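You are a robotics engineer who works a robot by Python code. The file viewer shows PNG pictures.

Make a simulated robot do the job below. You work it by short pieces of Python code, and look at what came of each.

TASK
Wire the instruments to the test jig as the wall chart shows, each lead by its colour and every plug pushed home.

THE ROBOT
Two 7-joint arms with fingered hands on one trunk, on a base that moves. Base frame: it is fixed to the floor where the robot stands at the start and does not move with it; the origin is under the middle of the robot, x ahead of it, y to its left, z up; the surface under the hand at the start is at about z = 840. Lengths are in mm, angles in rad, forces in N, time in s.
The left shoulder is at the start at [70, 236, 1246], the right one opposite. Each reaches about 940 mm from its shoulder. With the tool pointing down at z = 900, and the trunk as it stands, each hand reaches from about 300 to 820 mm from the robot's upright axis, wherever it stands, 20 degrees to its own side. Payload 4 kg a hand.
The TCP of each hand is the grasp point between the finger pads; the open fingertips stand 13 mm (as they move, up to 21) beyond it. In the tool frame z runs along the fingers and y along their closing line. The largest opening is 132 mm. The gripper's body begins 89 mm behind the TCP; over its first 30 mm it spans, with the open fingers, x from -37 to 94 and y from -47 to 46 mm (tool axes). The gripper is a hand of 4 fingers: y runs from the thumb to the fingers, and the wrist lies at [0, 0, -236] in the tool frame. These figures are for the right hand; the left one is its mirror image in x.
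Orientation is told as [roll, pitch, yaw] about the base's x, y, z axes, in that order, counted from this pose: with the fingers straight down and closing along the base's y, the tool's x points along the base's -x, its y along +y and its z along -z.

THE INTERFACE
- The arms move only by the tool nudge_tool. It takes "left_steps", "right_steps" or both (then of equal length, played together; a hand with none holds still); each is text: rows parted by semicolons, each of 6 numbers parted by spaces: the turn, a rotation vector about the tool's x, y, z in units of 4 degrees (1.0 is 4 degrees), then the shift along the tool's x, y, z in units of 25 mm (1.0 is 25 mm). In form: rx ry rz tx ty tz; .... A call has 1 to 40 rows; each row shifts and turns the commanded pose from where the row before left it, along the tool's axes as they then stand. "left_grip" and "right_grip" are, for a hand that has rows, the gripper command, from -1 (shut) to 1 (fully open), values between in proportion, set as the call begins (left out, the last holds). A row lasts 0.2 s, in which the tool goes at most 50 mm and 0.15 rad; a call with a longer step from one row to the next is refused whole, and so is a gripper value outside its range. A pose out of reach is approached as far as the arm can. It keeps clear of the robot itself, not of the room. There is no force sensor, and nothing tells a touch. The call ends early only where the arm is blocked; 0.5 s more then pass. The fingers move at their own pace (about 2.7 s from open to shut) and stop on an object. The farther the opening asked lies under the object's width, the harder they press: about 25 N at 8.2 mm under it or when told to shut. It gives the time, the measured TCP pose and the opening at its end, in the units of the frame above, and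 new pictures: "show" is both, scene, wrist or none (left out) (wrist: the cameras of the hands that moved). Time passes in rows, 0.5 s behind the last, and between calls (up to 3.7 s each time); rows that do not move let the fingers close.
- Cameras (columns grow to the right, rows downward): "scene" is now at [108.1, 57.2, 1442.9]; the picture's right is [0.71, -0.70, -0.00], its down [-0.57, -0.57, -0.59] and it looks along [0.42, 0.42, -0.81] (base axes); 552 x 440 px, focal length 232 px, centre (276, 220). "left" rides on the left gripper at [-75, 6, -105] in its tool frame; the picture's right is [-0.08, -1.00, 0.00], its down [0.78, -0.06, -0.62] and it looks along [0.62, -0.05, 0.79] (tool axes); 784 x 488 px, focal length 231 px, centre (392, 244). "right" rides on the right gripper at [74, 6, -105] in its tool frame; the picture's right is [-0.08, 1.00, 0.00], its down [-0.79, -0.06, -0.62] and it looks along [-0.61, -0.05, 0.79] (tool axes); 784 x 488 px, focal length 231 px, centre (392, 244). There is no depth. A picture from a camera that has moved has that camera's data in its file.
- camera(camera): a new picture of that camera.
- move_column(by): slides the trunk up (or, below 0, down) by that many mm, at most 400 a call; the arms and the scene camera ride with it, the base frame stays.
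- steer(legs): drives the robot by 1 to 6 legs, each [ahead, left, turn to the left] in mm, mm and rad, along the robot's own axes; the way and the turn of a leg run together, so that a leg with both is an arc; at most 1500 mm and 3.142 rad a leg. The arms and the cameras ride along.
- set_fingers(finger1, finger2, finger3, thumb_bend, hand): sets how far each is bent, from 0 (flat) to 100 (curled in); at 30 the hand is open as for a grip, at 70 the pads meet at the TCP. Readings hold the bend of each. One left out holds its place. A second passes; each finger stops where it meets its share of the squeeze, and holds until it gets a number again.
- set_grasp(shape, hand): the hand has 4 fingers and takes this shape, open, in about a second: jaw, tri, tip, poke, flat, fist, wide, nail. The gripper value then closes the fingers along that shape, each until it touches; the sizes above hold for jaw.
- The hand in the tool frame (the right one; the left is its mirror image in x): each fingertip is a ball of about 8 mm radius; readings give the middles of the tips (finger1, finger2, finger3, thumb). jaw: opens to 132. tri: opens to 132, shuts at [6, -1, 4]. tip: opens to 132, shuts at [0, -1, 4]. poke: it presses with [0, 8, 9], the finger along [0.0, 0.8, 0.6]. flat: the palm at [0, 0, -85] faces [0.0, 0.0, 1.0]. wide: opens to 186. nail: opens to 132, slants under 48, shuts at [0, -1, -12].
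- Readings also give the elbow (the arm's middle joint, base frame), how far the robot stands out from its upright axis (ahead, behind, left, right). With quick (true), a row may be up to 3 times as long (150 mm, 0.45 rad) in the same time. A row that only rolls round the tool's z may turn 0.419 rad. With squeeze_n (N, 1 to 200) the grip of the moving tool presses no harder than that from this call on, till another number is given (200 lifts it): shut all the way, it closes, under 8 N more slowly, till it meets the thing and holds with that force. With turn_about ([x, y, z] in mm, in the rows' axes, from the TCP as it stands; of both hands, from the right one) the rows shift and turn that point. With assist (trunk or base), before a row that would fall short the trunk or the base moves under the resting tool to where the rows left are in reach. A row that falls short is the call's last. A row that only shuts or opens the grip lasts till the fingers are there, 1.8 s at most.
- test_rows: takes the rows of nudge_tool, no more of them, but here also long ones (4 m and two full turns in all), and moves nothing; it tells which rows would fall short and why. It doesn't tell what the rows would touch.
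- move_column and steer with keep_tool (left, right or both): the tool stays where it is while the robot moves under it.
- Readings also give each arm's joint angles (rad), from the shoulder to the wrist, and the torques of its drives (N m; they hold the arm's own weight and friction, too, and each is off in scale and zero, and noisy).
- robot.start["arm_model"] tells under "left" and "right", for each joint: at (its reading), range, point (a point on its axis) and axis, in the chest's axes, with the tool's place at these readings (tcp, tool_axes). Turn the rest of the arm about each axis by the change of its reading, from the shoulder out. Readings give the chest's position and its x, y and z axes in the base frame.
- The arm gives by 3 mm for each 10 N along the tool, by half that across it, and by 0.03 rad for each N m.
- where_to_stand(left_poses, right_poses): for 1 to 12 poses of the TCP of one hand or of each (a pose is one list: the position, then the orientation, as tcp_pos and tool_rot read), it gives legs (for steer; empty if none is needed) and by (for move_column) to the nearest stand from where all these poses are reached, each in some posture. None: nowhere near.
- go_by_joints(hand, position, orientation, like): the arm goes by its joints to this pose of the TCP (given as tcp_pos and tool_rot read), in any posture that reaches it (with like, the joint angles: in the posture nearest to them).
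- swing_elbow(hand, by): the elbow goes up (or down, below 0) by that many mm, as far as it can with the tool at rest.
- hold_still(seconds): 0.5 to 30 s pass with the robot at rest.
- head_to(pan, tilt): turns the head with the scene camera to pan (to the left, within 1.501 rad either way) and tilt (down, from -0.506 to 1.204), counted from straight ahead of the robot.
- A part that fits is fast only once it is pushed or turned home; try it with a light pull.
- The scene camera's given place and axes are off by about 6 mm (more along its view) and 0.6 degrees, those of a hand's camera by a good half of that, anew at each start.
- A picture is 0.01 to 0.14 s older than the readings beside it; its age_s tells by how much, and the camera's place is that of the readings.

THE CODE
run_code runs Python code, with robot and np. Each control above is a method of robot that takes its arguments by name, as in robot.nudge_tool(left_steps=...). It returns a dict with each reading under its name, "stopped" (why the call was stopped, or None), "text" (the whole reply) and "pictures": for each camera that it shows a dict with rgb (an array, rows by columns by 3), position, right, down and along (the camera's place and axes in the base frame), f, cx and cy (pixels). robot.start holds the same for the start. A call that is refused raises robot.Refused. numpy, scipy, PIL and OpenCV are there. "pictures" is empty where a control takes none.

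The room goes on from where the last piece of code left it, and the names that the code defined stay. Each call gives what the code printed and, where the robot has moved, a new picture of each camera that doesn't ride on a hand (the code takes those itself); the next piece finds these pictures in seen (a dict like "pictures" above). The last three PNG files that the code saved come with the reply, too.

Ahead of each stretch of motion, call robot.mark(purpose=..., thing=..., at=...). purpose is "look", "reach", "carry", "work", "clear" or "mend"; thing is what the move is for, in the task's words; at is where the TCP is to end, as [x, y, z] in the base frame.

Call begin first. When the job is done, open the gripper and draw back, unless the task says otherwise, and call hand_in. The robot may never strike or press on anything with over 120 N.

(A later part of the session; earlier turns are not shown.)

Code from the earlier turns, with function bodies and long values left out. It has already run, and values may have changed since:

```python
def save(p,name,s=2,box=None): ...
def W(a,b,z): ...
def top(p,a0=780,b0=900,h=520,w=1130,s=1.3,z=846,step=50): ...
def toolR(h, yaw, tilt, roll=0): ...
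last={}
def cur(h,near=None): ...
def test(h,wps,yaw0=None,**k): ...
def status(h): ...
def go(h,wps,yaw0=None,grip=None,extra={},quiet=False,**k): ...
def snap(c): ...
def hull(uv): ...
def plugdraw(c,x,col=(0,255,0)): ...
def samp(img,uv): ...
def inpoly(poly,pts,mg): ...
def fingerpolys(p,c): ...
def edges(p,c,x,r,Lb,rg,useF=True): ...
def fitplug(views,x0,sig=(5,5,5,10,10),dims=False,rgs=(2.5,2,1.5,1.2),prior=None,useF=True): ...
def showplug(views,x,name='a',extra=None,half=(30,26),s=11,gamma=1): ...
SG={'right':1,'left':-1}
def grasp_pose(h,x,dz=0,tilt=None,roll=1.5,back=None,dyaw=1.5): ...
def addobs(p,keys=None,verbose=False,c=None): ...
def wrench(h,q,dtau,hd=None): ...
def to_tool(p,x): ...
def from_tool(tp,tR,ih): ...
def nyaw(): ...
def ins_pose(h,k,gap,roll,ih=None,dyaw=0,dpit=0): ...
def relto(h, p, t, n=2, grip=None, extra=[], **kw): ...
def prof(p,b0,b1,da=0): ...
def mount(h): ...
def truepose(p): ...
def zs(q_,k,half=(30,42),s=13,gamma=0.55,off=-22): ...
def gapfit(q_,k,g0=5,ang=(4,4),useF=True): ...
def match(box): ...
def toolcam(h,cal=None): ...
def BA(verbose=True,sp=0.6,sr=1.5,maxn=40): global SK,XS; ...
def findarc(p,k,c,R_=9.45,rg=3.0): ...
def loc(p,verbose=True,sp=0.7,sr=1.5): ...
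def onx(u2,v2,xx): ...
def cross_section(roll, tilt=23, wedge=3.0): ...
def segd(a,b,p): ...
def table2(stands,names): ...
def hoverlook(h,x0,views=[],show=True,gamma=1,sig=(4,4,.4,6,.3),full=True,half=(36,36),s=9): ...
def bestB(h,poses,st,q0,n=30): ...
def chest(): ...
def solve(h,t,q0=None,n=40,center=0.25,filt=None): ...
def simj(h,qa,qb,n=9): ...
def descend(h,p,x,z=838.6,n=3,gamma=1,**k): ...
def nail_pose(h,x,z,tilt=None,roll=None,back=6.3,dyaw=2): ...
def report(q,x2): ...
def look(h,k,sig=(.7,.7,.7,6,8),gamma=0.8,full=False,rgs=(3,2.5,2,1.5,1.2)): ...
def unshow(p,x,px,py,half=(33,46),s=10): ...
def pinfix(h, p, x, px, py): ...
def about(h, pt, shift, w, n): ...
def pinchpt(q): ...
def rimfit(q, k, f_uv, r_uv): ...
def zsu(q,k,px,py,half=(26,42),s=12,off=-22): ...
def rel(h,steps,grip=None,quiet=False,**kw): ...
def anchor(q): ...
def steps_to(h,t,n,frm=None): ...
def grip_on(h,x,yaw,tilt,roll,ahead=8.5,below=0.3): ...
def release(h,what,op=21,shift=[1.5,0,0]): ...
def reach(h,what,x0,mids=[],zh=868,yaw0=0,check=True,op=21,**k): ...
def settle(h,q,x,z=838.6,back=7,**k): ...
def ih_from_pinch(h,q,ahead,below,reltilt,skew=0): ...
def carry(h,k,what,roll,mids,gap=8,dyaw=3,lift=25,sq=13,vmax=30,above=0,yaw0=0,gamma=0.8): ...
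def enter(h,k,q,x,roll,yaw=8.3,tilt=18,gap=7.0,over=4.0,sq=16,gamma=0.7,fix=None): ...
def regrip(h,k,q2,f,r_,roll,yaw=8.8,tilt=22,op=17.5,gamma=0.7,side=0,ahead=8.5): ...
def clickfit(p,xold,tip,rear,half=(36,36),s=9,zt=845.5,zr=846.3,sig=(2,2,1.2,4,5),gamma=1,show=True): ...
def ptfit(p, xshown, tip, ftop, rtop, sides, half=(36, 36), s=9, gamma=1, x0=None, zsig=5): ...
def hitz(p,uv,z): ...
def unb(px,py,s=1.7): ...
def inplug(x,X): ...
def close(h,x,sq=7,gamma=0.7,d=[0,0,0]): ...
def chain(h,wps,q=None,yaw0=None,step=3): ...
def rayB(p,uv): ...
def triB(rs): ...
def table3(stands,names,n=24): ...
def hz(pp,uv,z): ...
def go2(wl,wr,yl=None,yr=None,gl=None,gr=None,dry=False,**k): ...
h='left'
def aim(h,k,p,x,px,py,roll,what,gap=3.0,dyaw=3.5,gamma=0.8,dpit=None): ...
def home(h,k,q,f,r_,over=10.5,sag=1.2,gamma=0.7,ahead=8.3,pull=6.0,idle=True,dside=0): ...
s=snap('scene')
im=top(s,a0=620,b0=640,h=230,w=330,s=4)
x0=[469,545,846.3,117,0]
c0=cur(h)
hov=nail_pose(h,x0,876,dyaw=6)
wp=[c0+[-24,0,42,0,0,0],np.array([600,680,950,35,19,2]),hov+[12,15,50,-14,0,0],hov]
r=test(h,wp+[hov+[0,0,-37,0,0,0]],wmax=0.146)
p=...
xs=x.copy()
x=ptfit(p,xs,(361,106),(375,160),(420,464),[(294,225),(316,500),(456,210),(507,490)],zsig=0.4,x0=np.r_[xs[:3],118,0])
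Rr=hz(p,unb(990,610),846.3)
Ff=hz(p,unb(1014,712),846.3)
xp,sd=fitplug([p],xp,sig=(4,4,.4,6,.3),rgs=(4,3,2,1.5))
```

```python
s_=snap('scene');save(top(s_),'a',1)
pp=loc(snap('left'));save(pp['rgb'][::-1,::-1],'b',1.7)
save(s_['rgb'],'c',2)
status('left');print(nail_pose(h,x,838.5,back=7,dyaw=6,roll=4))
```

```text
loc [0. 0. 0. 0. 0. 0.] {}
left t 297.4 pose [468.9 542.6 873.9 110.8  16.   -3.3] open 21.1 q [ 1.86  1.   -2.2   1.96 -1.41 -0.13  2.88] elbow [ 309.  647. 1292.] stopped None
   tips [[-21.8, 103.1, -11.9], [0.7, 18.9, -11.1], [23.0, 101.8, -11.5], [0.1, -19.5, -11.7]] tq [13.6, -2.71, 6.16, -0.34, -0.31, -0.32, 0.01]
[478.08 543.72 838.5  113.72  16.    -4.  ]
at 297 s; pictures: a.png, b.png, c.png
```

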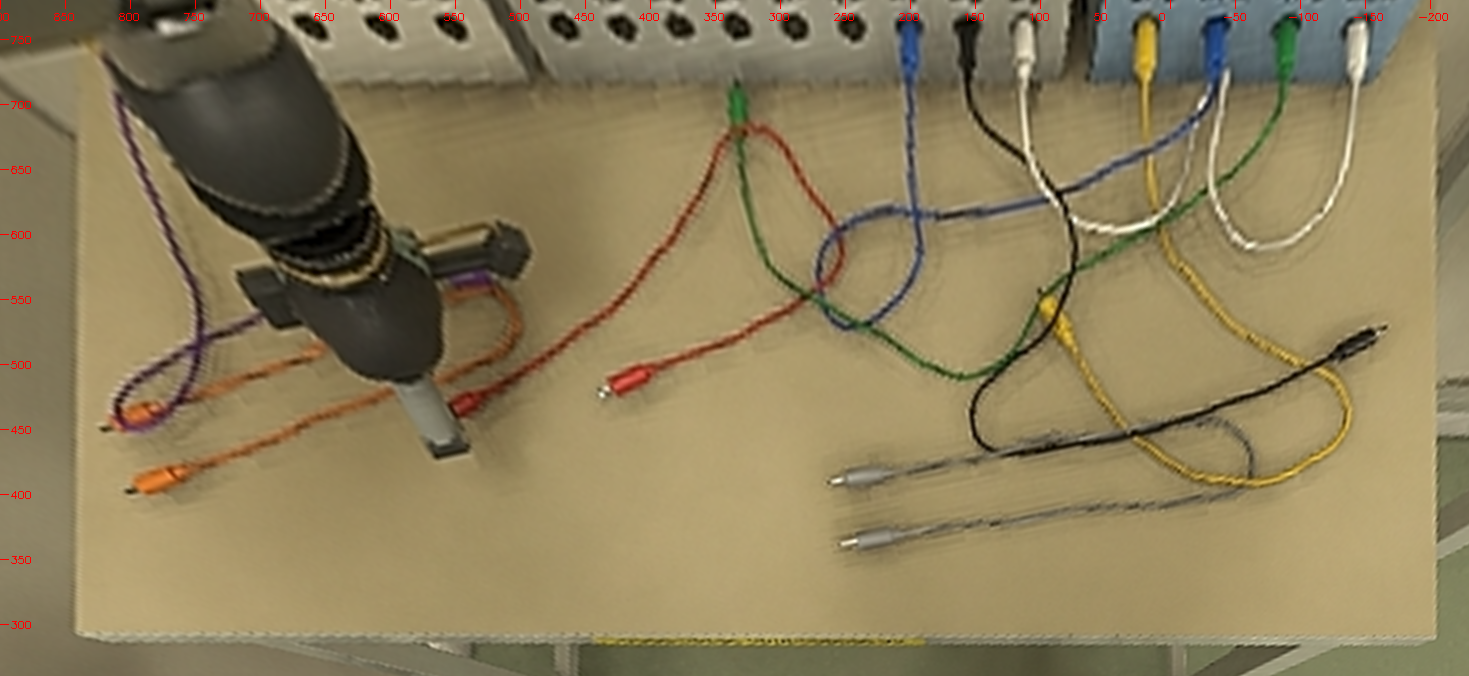

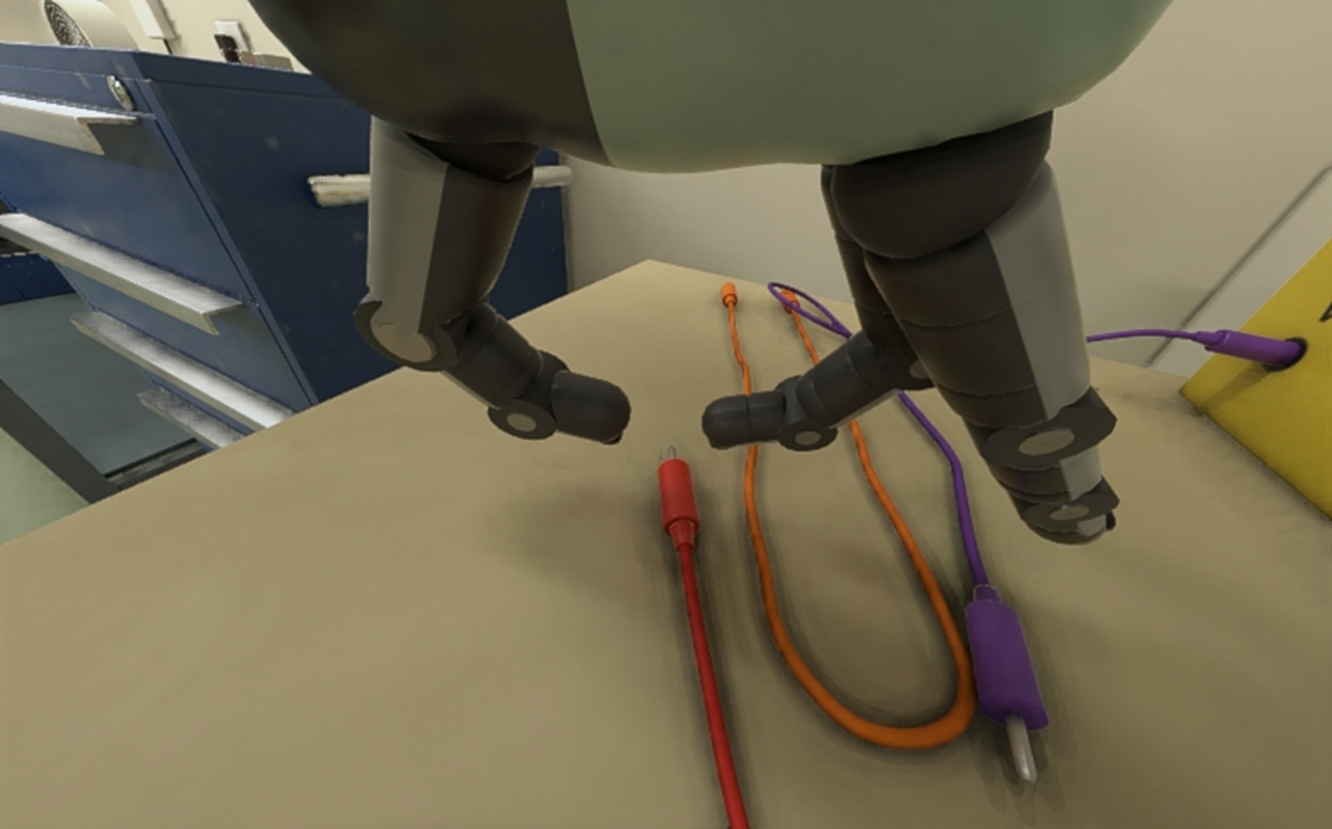

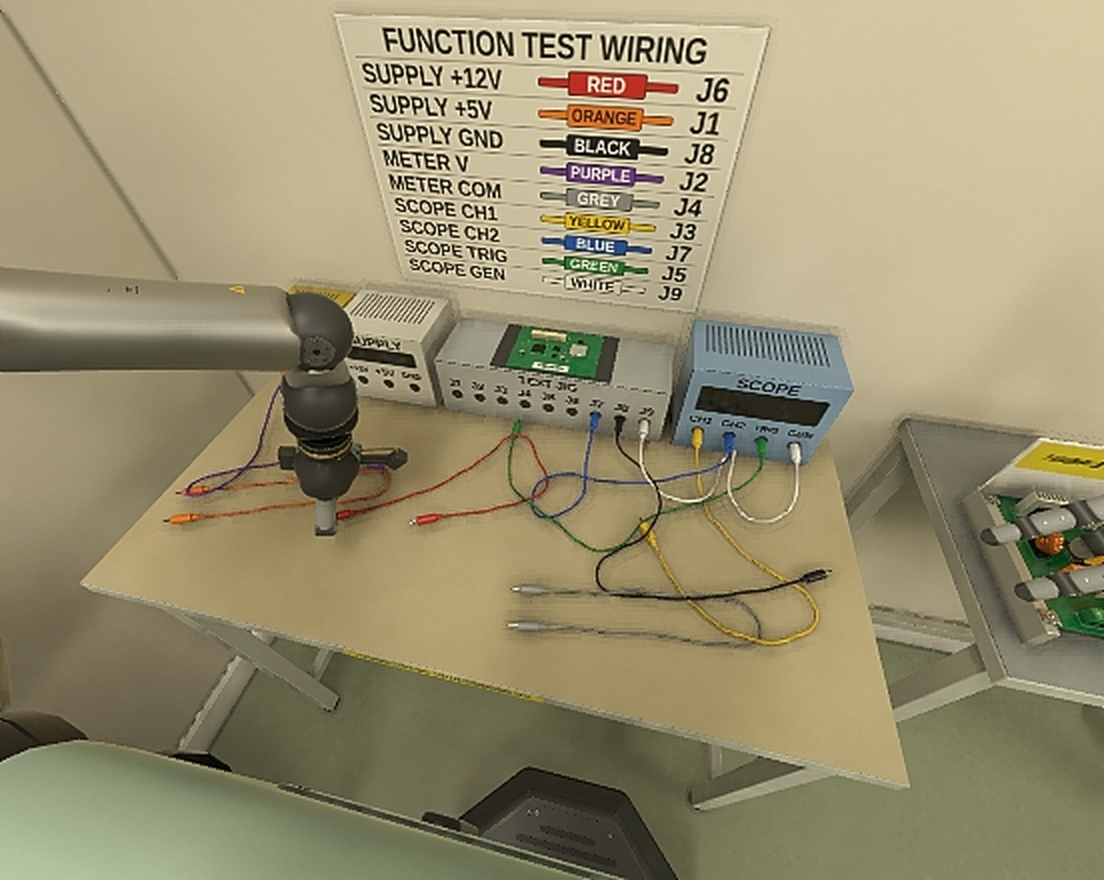

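```python
g=nail_pose(h,x,838.5,back=7,dyaw=6,roll=4)
robot.mark(purpose='reach',thing='red plug',at=W(*g[:3]).tolist())
q_,x2=descend(h,p,x,z=838.5,back=7,dyaw=6,roll=4)
save(q_['rgb'][::-1,::-1],'b',1.7);status(h)
```

```text
delta [  9.41   0.72 -36.76] [ 0.18 -0.78  2.91]
left t 298.4 pose [478.1 542.9 839.1 113.8  15.9  -3.9] open 21.8 q [ 1.78  0.96 -2.22  1.87 -1.33 -0.16  2.9 ] elbow [ 321.  637. 1277.] stopped None
   tips [[-22.7, 104.9, -13.4], [0.7, 18.9, -11.1], [23.0, 101.8, -11.5], [0.3, -20.4, -13.4]] tq [13.31, -1.8, 5.62, -0.57, 0.13, -0.38, 0.03]
true [478.35 542.03 839.16] plug [475.99 544.74 845.37 119.76   2.26] ahead of pinch 6.1 side -0.0 below 5.7 skew -5.7
left t 298.4 pose [478.1 542.9 839.1 113.8  15.9  -3.9] open 21.8 q [ 1.78  0.96 -2.22  1.87 -1.33 -0.16  2.9 ] elbow [ 321.  637. 1277.] stopped None
   tips [[-22.7, 104.9, -13.4], [0.7, 18.9, -11.1], [23.0, 101.8, -11.5], [0.3, -20.4, -13.4]] tq [13.31, -1.8, 5.62, -0.57, 0.13, -0.38, 0.03]
at 298 s; pictures: scene, a.png, b.png
```

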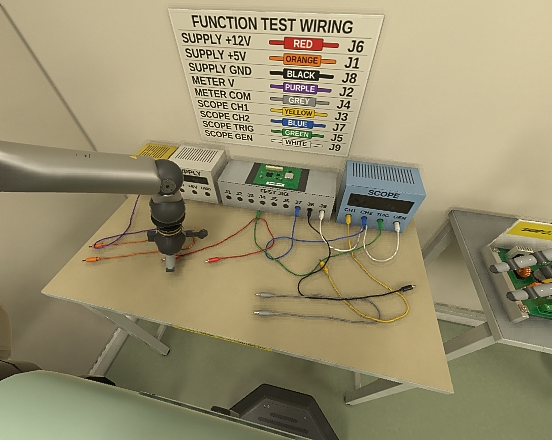

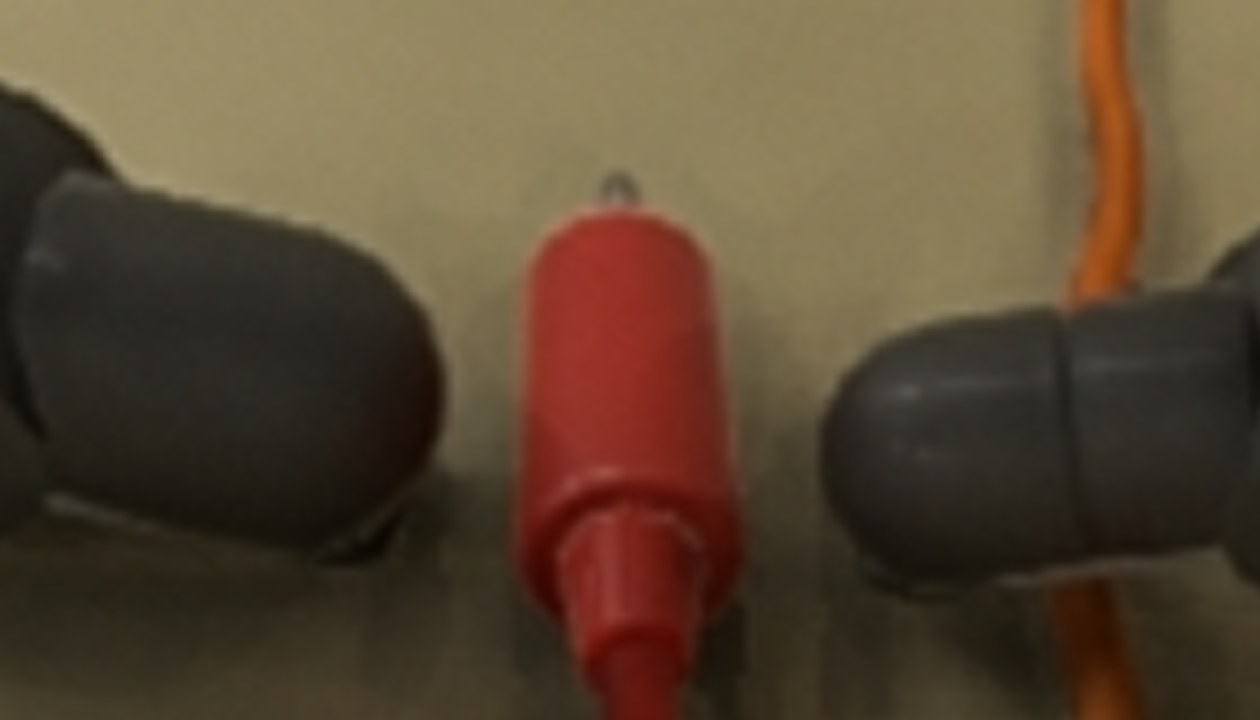

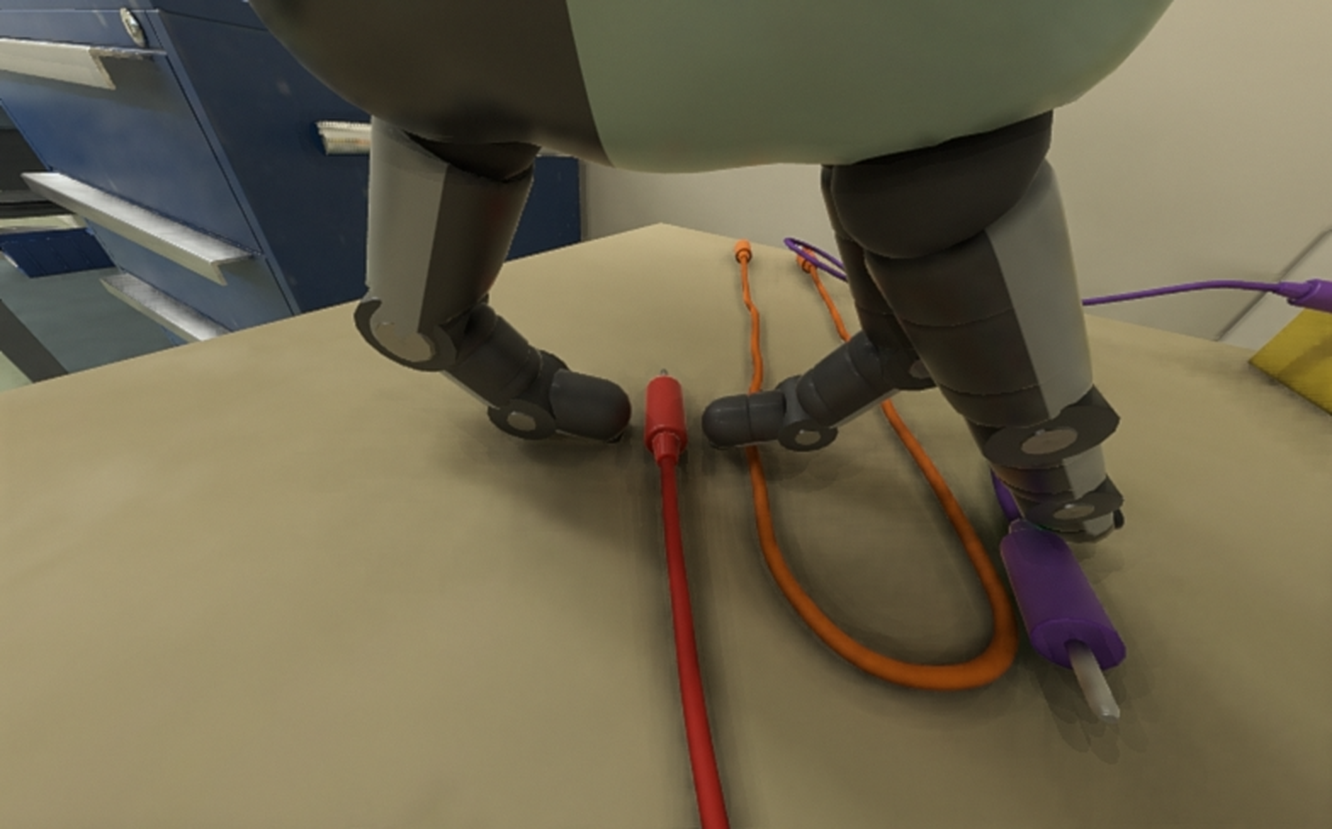

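```python
q_,x=close(h,x2)
save(q_['rgb'][::-1,::-1],'b',1.7);status(h)
```

```text
left t 299.9 pose [480.5 543.2 839.3 114.   15.7  -4.3] open 8.0 q [ 1.78  0.96 -2.22  1.88 -1.32 -0.17  2.9 ] elbow [ 320.  637. 1276.] stopped None
   tips [[-22.8, 100.0, -9.8], [0.4, 9.6, -11.4], [23.0, 95.4, -6.5], [0.5, -15.7, -12.6]] tq [13.44, -1.31, 5.26, 0.68, -0.26, 0.43, -0.1]
true [479.18 543.57 838.55] plug [474.98 544.81 845.29 118.86   1.83] ahead of pinch 5.5 side -0.1 below 4.9 skew -4.8 rel tilt 13.4
left t 299.9 pose [480.5 543.2 839.3 114.   15.7  -4.3] open 8.0 q [ 1.78  0.96 -2.22  1.88 -1.32 -0.17  2.9 ] elbow [ 320.  637. 1276.] stopped None
   tips [[-22.8, 100.0, -9.8], [0.4, 9.6, -11.4], [23.0, 95.4, -6.5], [0.5, -15.7, -12.6]] tq [13.44, -1.31, 5.26, 0.68, -0.26, 0.43, -0.1]
at 300 s; pictures: scene, a.png, b.png
```

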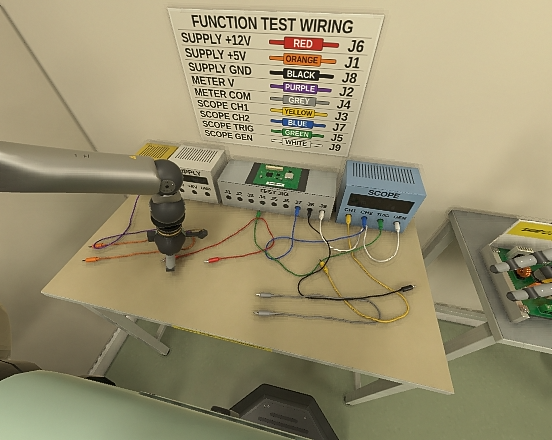

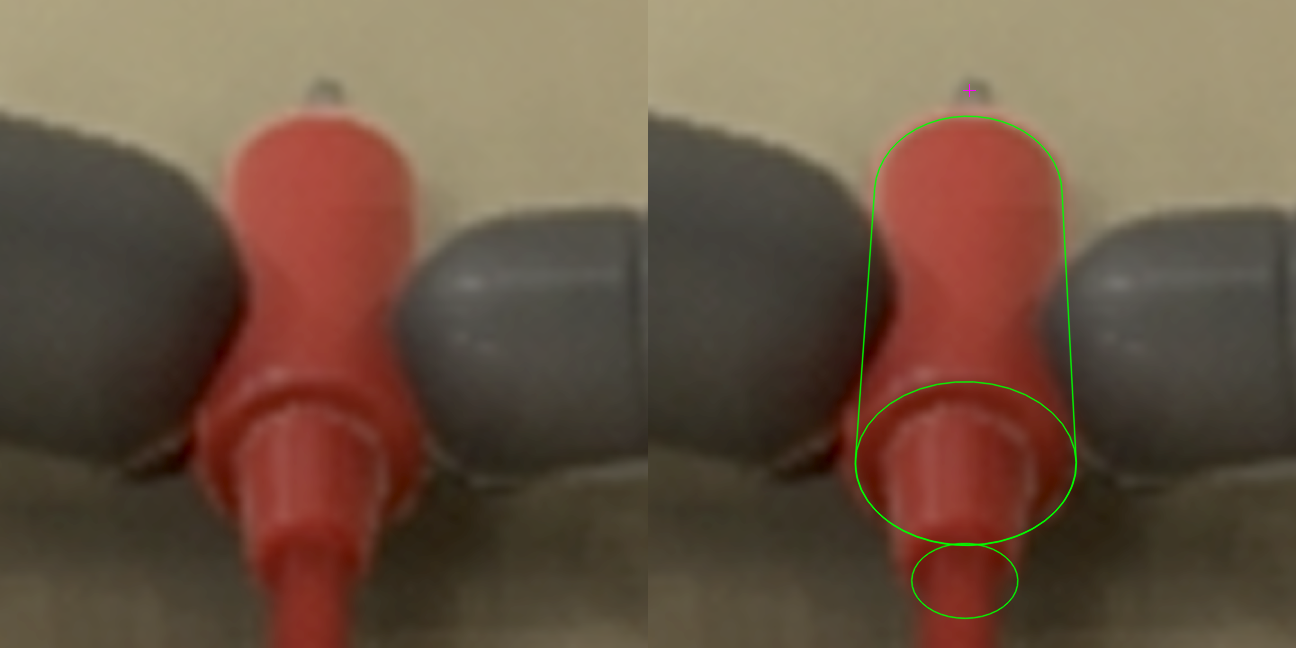

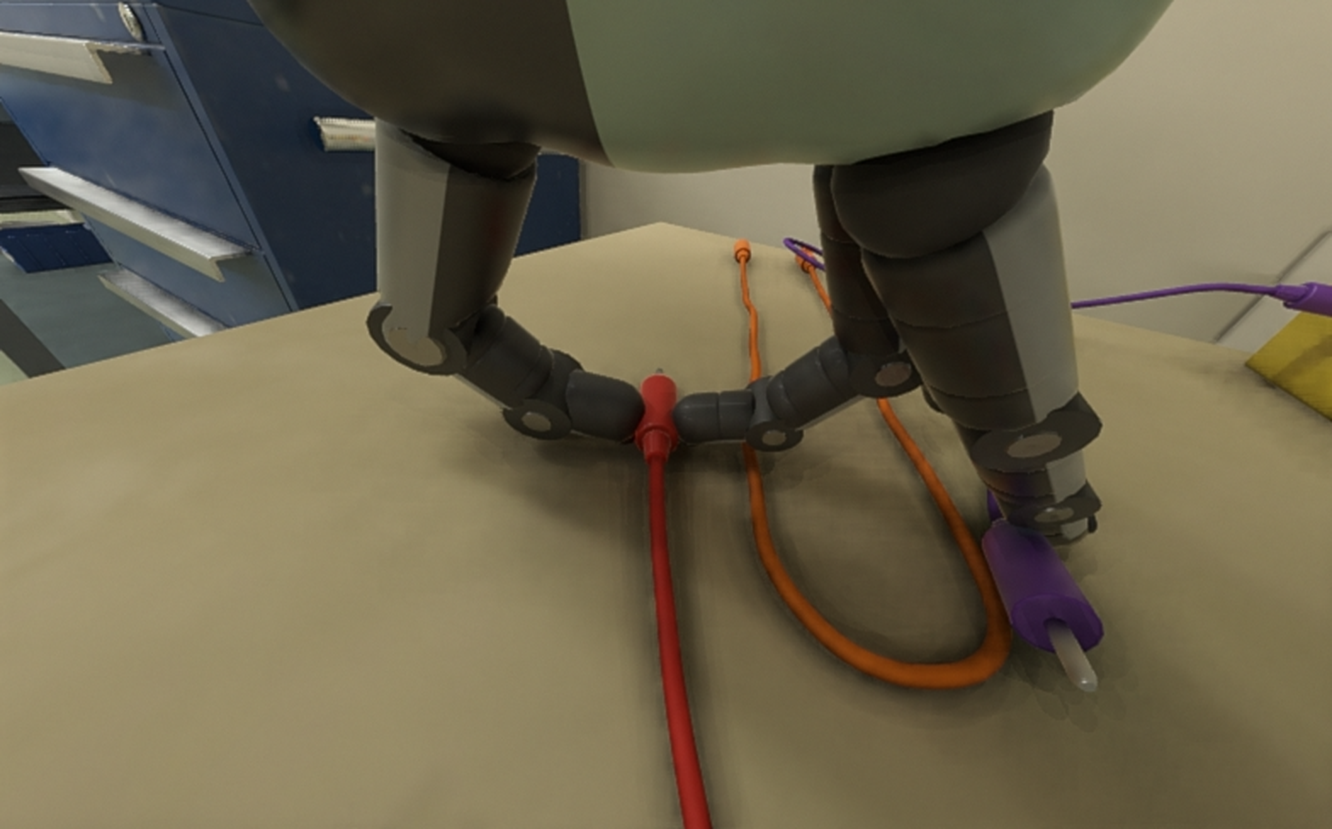

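```python
c0=cur(h,110)
t=ins_pose(h,'J6',8,-21,dyaw=SG[h]*3,dpit=0);print(t)
up=[c0+[0,0,25,0,0,0],[500,500,980,60,20,-4],[560,400,1170,5,38,-4],[615,290,1380,-20,62,-4],[630,245,1505,-25,74,-4]]
chain(h,up,yaw0=110,step=3)
print(test(h,up,yaw0=110,vmax=36,wmax=0.146)['text'][:300])
down=[[560,290,1510,-35,74,-4],[460,340,1490,-50,72,-4],[460,440,1390,-45,62,-4],[540,450,1290,-35,52,-6],[620,350,1130,-20,36,-12],[650,260,980,-10,22,-18],t+[-22,0,10,0,0,0],t]
print();chain(h,up+down,yaw0=110,step=3)
s_=snap('scene');save(top(s_,a0=740,b0=460,h=300,w=380,s=3.2),'a',1)
```

```text
[686.24 234.09 879.31  -8.96  15.3  -21.  ]
[481. 543. 864. 113.  16.  -4.] [ 1.84  0.96 -2.22  1.89 -1.36 -0.13  2.89] 0.11 [ 318.  636. 1290.]
[489. 524. 915.  90.  18.  -4.] [ 2.03  0.94 -2.31  2.05 -1.36 -0.13  2.63] 0.1 [ 312.  631. 1331.]
[498. 506. 964.  68.  20.  -4.] [ 2.19  0.95 -2.33  2.17 -1.37 -0.14  2.32] 0.1 [ 293.  634. 1361.]
[ 516.  473. 1030.   45.   25.   -4.] [ 2.37  0.92 -2.31  2.28 -1.36 -0.11  2.04] 0.11 [ 277.  627. 1400.]
[ 540.  434. 1106.   23.   32.   -4.] [ 2.51  0.93 -2.22  2.33 -1.33 -0.08  1.71] 0.13 [ 251.  630. 1422.]
[ 567.  386. 1196.    2.   41.   -4.] [ 2.55  1.01 -2.02  2.29 -1.29 -0.04  1.33] 0.18 [ 229.  643. 1417.]
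[ 595.  331. 1302.  -11.   53.   -4.] [ 2.54  0.98 -1.82  2.18 -1.21 -0.02  1.12] 0.26 [ 231.  638. 1425.]
[ 619.  279. 1411.  -21.   65.   -4.] [ 2.48  0.93 -1.64  2.01 -1.1  -0.02  0.94] 0.37 [ 246.  625. 1432.]
[ 630.  245. 1505.  -25.   74.   -4.] [ 2.47  0.84 -1.53  1.85 -1.05 -0.05  0.86] 0.41 [ 261.  602. 1451.]
26 rows
every row is in reach
left fingertips at the last pose, as now bent (base frame): [[490.0, 339.0, 1492.0], [505.0, 430.0, 1508.0], [511.0, 349.0, 1534.0], [506.0, 455.0, 1507.0]]
every row is in reach
left fingertips at the last pose, as now bent (base frame): [[490.0, 339.0, 1492.0], [505.0, 430.0, 1508.0], [511.0, 349.0, 1534.0], [506.0, 455.0, 1507.0]]

[481. 542. 864. 113.  16.  -4.] [ 1.84  0.96 -2.22  1.9  -1.36 -0.13  2.89] 0.11 [ 318.  636. 1290.]
[489. 524. 916.  90.  18.  -4.] [ 2.04  0.94 -2.31  2.05 -1.36 -0.13  2.62] 0.1 [ 311.  631. 1332.]
[498. 504. 967.  67.  20.  -4.] [ 2.2   0.95 -2.33  2.18 -1.37 -0.14  2.31] 0.1 [ 292.  634. 1362.]
[ 517.  471. 1035.   44.   25.   -4.] [ 2.38  0.92 -2.31  2.28 -1.36 -0.11  2.02] 0.11 [ 275.  626. 1402.]
[ 542.  430. 1113.   22.   33.   -4.] [ 2.52  0.94 -2.21  2.33 -1.33 -0.08  1.68] 0.14 [ 248.  631. 1421.]
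[ 570.  381. 1207.    1.   42.   -4.] [ 2.56  1.01 -2.    2.28 -1.28 -0.03  1.31] 0.19 [ 229.  643. 1418.]
[ 598.  324. 1315.  -12.   55.   -4.] [ 2.53  0.98 -1.8   2.17 -1.2  -0.02  1.1 ] 0.27 [ 233.  637. 1425.]
[ 621.  273. 1428.  -22.   67.   -4.] [ 2.48  0.92 -1.62  1.99 -1.09 -0.03  0.93] 0.37 [ 248.  621. 1435.]
[ 584.  275. 1508.  -32.   74.   -4.] [ 2.46  0.99 -1.44  1.93 -1.05  0.11  0.78] 0.41 [ 234.  640. 1420.]
[ 476.  334. 1491.  -48.   72.   -4.] [ 2.4   1.3  -1.23  2.03 -1.09  0.53  0.6 ] 0.38 [ 176.  693. 1346.]
[ 461.  421. 1408.  -46.   64.   -4.] [ 2.3   1.5  -1.18  2.04 -1.29  0.67  0.34] 0.17 [ 135.  710. 1296.]
[ 525.  447. 1308.  -37.   54.   -6.] [ 2.16  1.48 -1.3   2.05 -1.3   0.47  0.3 ] 0.17 [ 148.  710. 1291.]
[ 581.  399. 1208.  -27.   44.   -9.] [ 2.13  1.31 -1.58  2.09 -1.18  0.22  0.54] 0.29 [ 203.  694. 1312.]
[ 624.  337. 1108.  -19.   34.  -13.] [ 2.04  1.05 -1.8   2.   -1.04  0.07  0.77] 0.43 [ 282.  652. 1333.]
[ 646.  273. 1002.  -11.   24.  -17.] [ 1.84  0.81 -1.87  1.83 -0.93  0.03  0.92] 0.54 [ 355.  596. 1312.]
[669. 234. 887.  -9.  15. -21.] [ 1.6   0.61 -1.87  1.5  -0.84  0.11  0.83] 0.63 [ 403.  539. 1249.]
[686. 234. 879.  -9.  15. -21.] [ 1.57  0.57 -1.86  1.41 -0.84  0.14  0.79] 0.63 [ 410.  527. 1242.]
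at 300 s; pictures: scene, a.png
```

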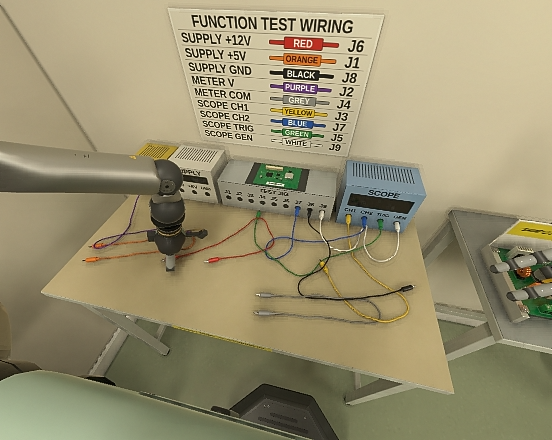

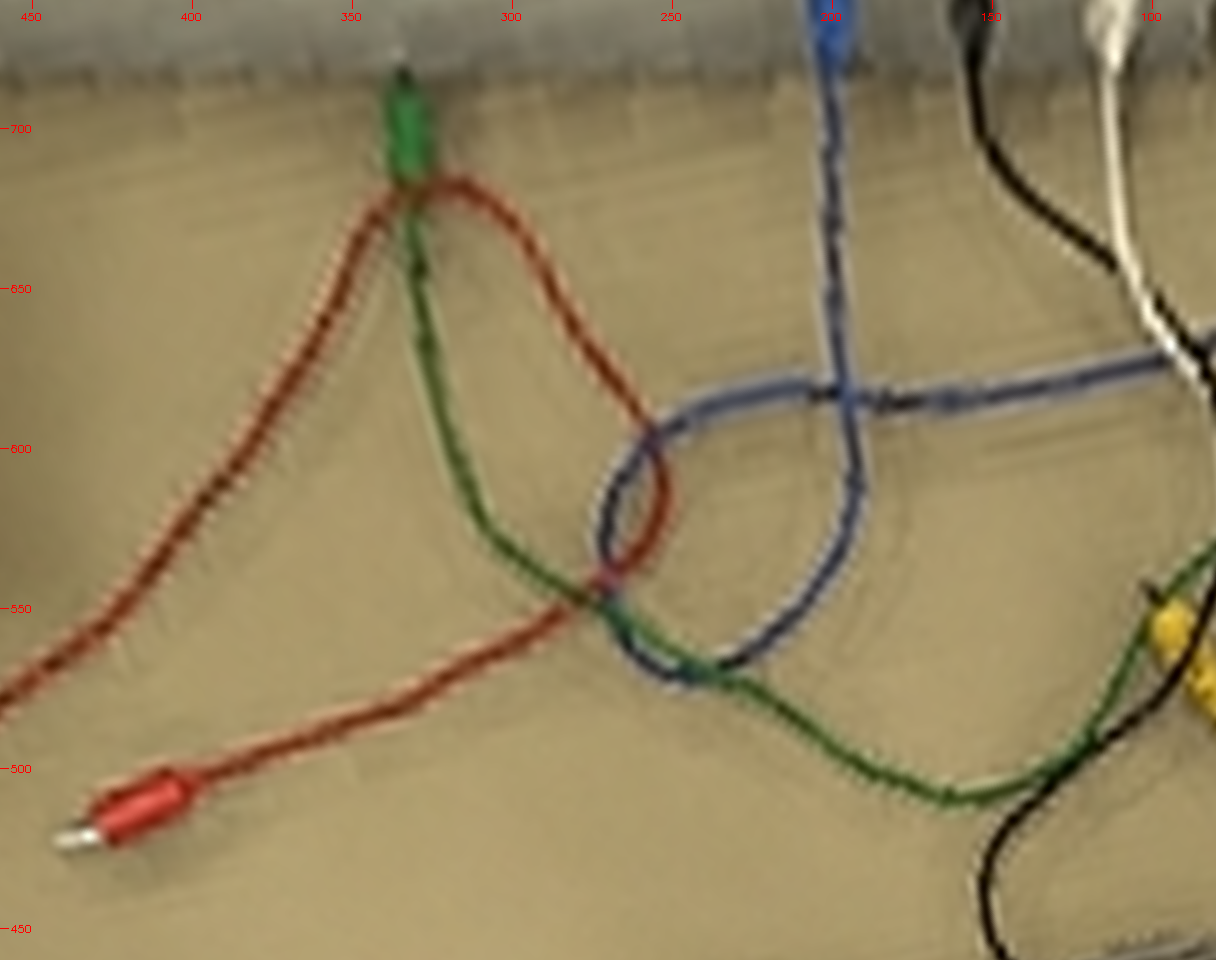

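```python
robot.mark(purpose='carry',thing='red lead',at=W(*up[-1][:3]).tolist())
go(h,up,yaw0=110,grip=0,extra=dict(squeeze_n=13),vmax=36,wmax=0.146)
s_=snap('scene');save(s_['rgb'],'a',2.2)
pp=loc(snap('left'));save(pp['rgb'][::-1,::-1],'b',1.7)
```

```text
left t 305.9 pose [ 634.   244.8 1501.2  -24.7   73.8   -4.1] open 5.3 q [ 2.63  0.82 -1.75  1.86 -0.93  0.01  0.92] elbow [ 234.  601. 1471.] stopped None
   tips [[-23.2, 77.6, 4.1], [-0.5, 9.0, -10.7], [24.4, 77.8, 4.0], [-0.2, -15.6, -12.0]] tq [10.95, -3.64, 5.88, -4.86, 1.19, -1.06, 0.01]
loc [0. 0. 0. 0. 0. 0.] {}
at 307 s; pictures: scene, a.png, b.png
```

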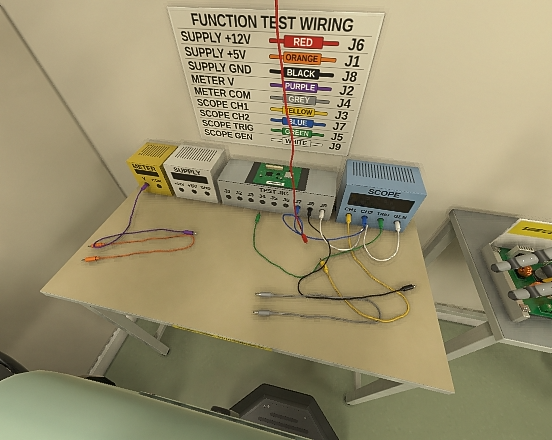

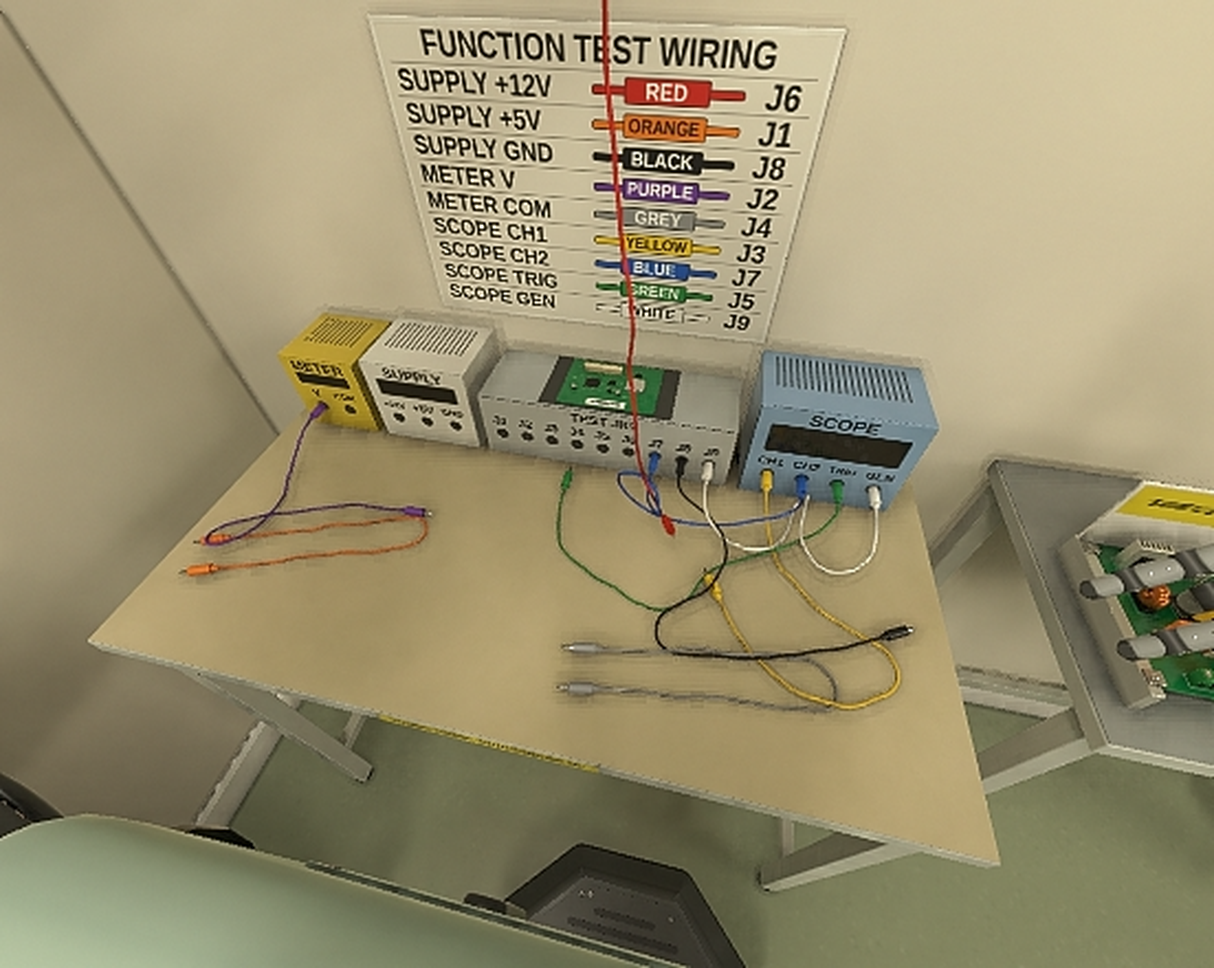

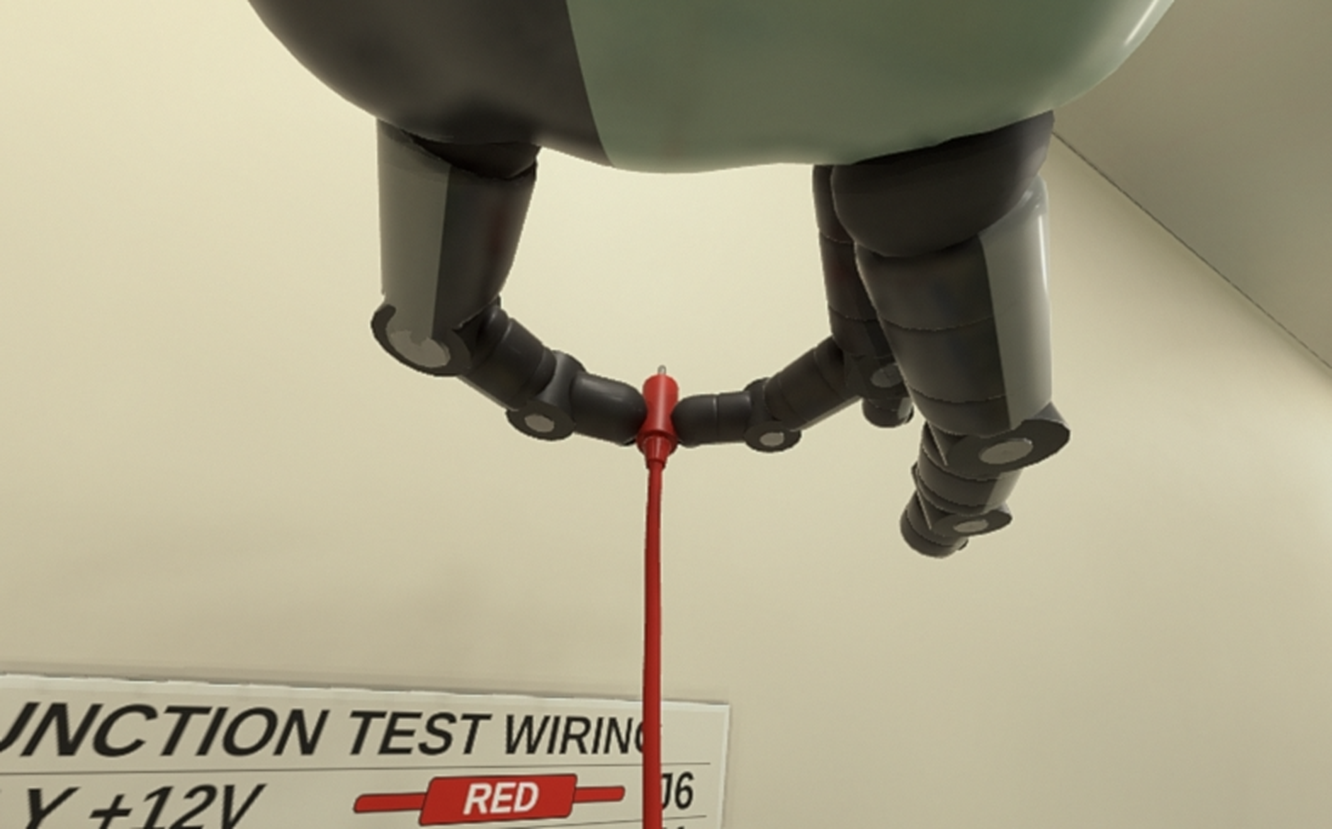

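```python
s_=snap('scene')
from PIL import Image
def crop(p,x0,y0,x1,y1,s,name):
    im=Image.fromarray(p['rgb'][y0:y1,x0:x1]).resize((int((x1-x0)*s),int((y1-y0)*s)),Image.BICUBIC);im.save(name+'.png')
crop(s_,245,180,365,275,10,'a')
pr=snap('right');save(pr['rgb'],'b',1.7)
print(last.get('time'))
```

```text
None
at 307 s; pictures: a.png, b.png
```

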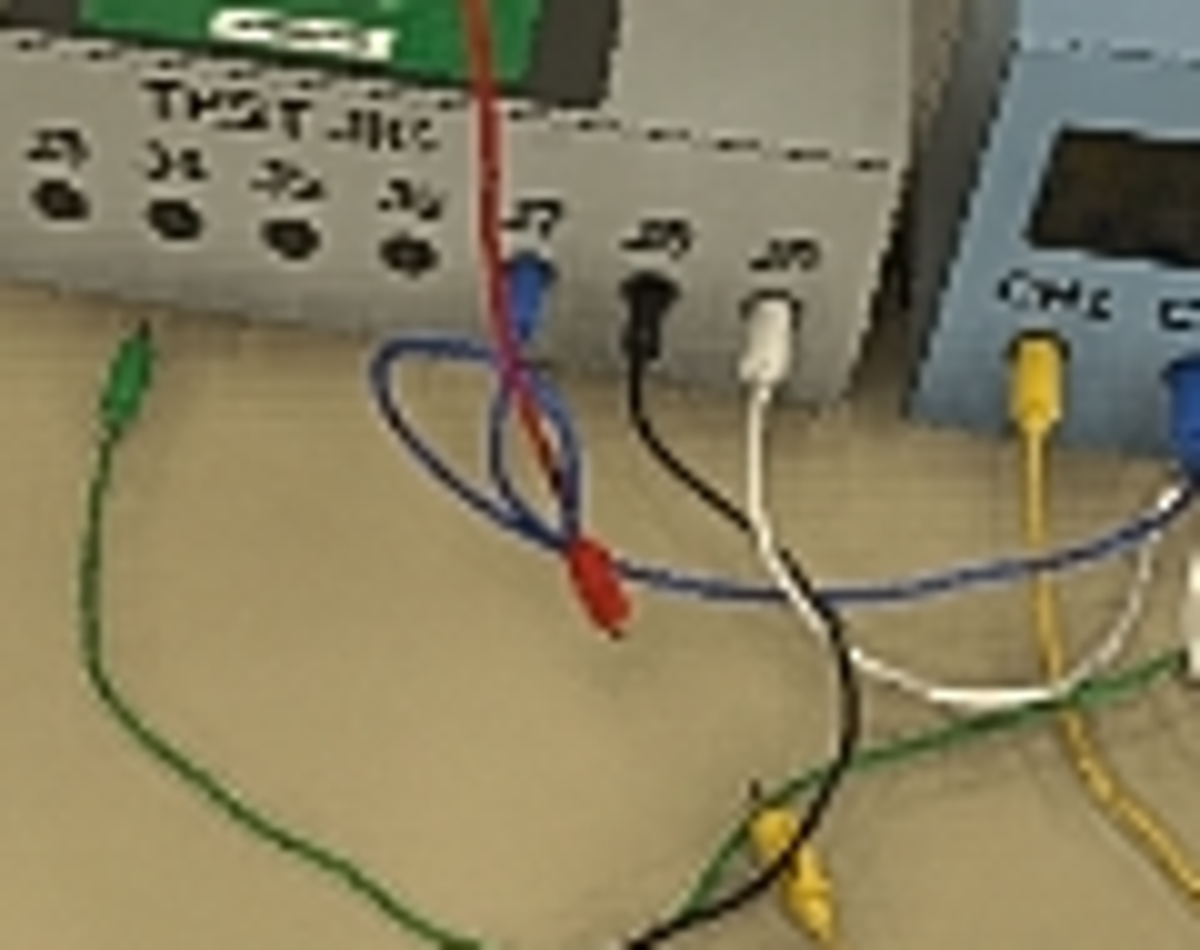

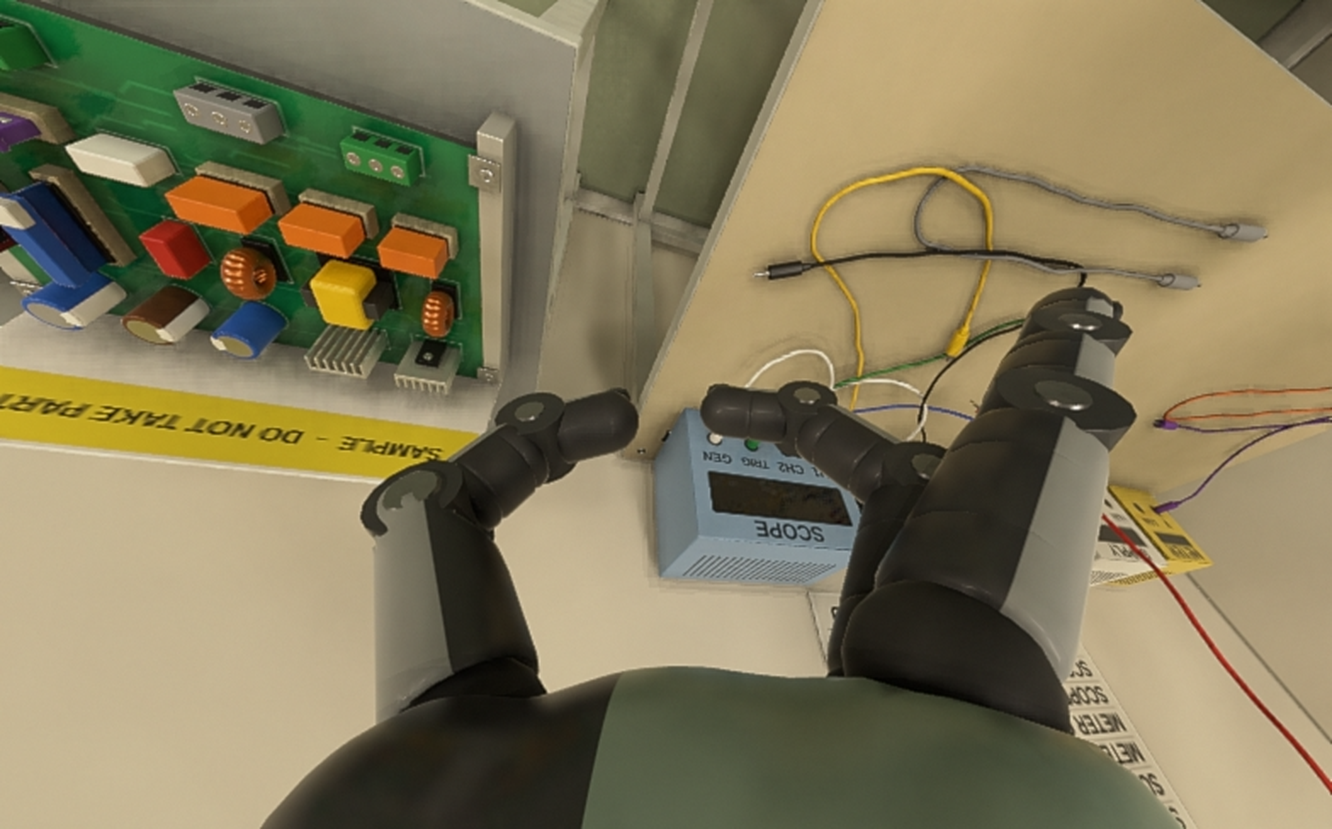

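```python
w=[[622,240,1575,-27,80,-4]]
print(test(h,w,yaw0=0)['text'][:60])
robot.mark(purpose='carry',thing='red lead',at=W(*w[-1][:3]).tolist())
go(h,w,yaw0=0,vmax=22)
s_=snap('scene');crop(s_,245,170,365,275,9,'a')
```

```text
3 rows
every row is in reach
left fingertips at the last pose, as now bent (base frame): [[494.0, 351.0, 1560.0], [495.0, 422.0, 1581.0], [503.0, 353.0, 1605.0], [497.0, 446.0, 1579.0]]
every row is in reach
left fingertips at the last pose, as n
left t 309.0 pose [ 620.3  241.2 1577.   -27.3   79.8   -4. ] open 5.3 q [ 2.67  0.8  -1.7   1.75 -0.9   0.05  0.87] elbow [ 224.  595. 1480.] stopped None
   tips [[-23.3, 77.6, 2.8], [-0.5, 9.0, -10.7], [24.4, 77.8, 4.0], [-0.2, -15.6, -12.0]] tq [11.03, -3.9, 5.72, -4.77, 1.13, -0.84, 0.05]
at 309 s; pictures: scene, a.png
```

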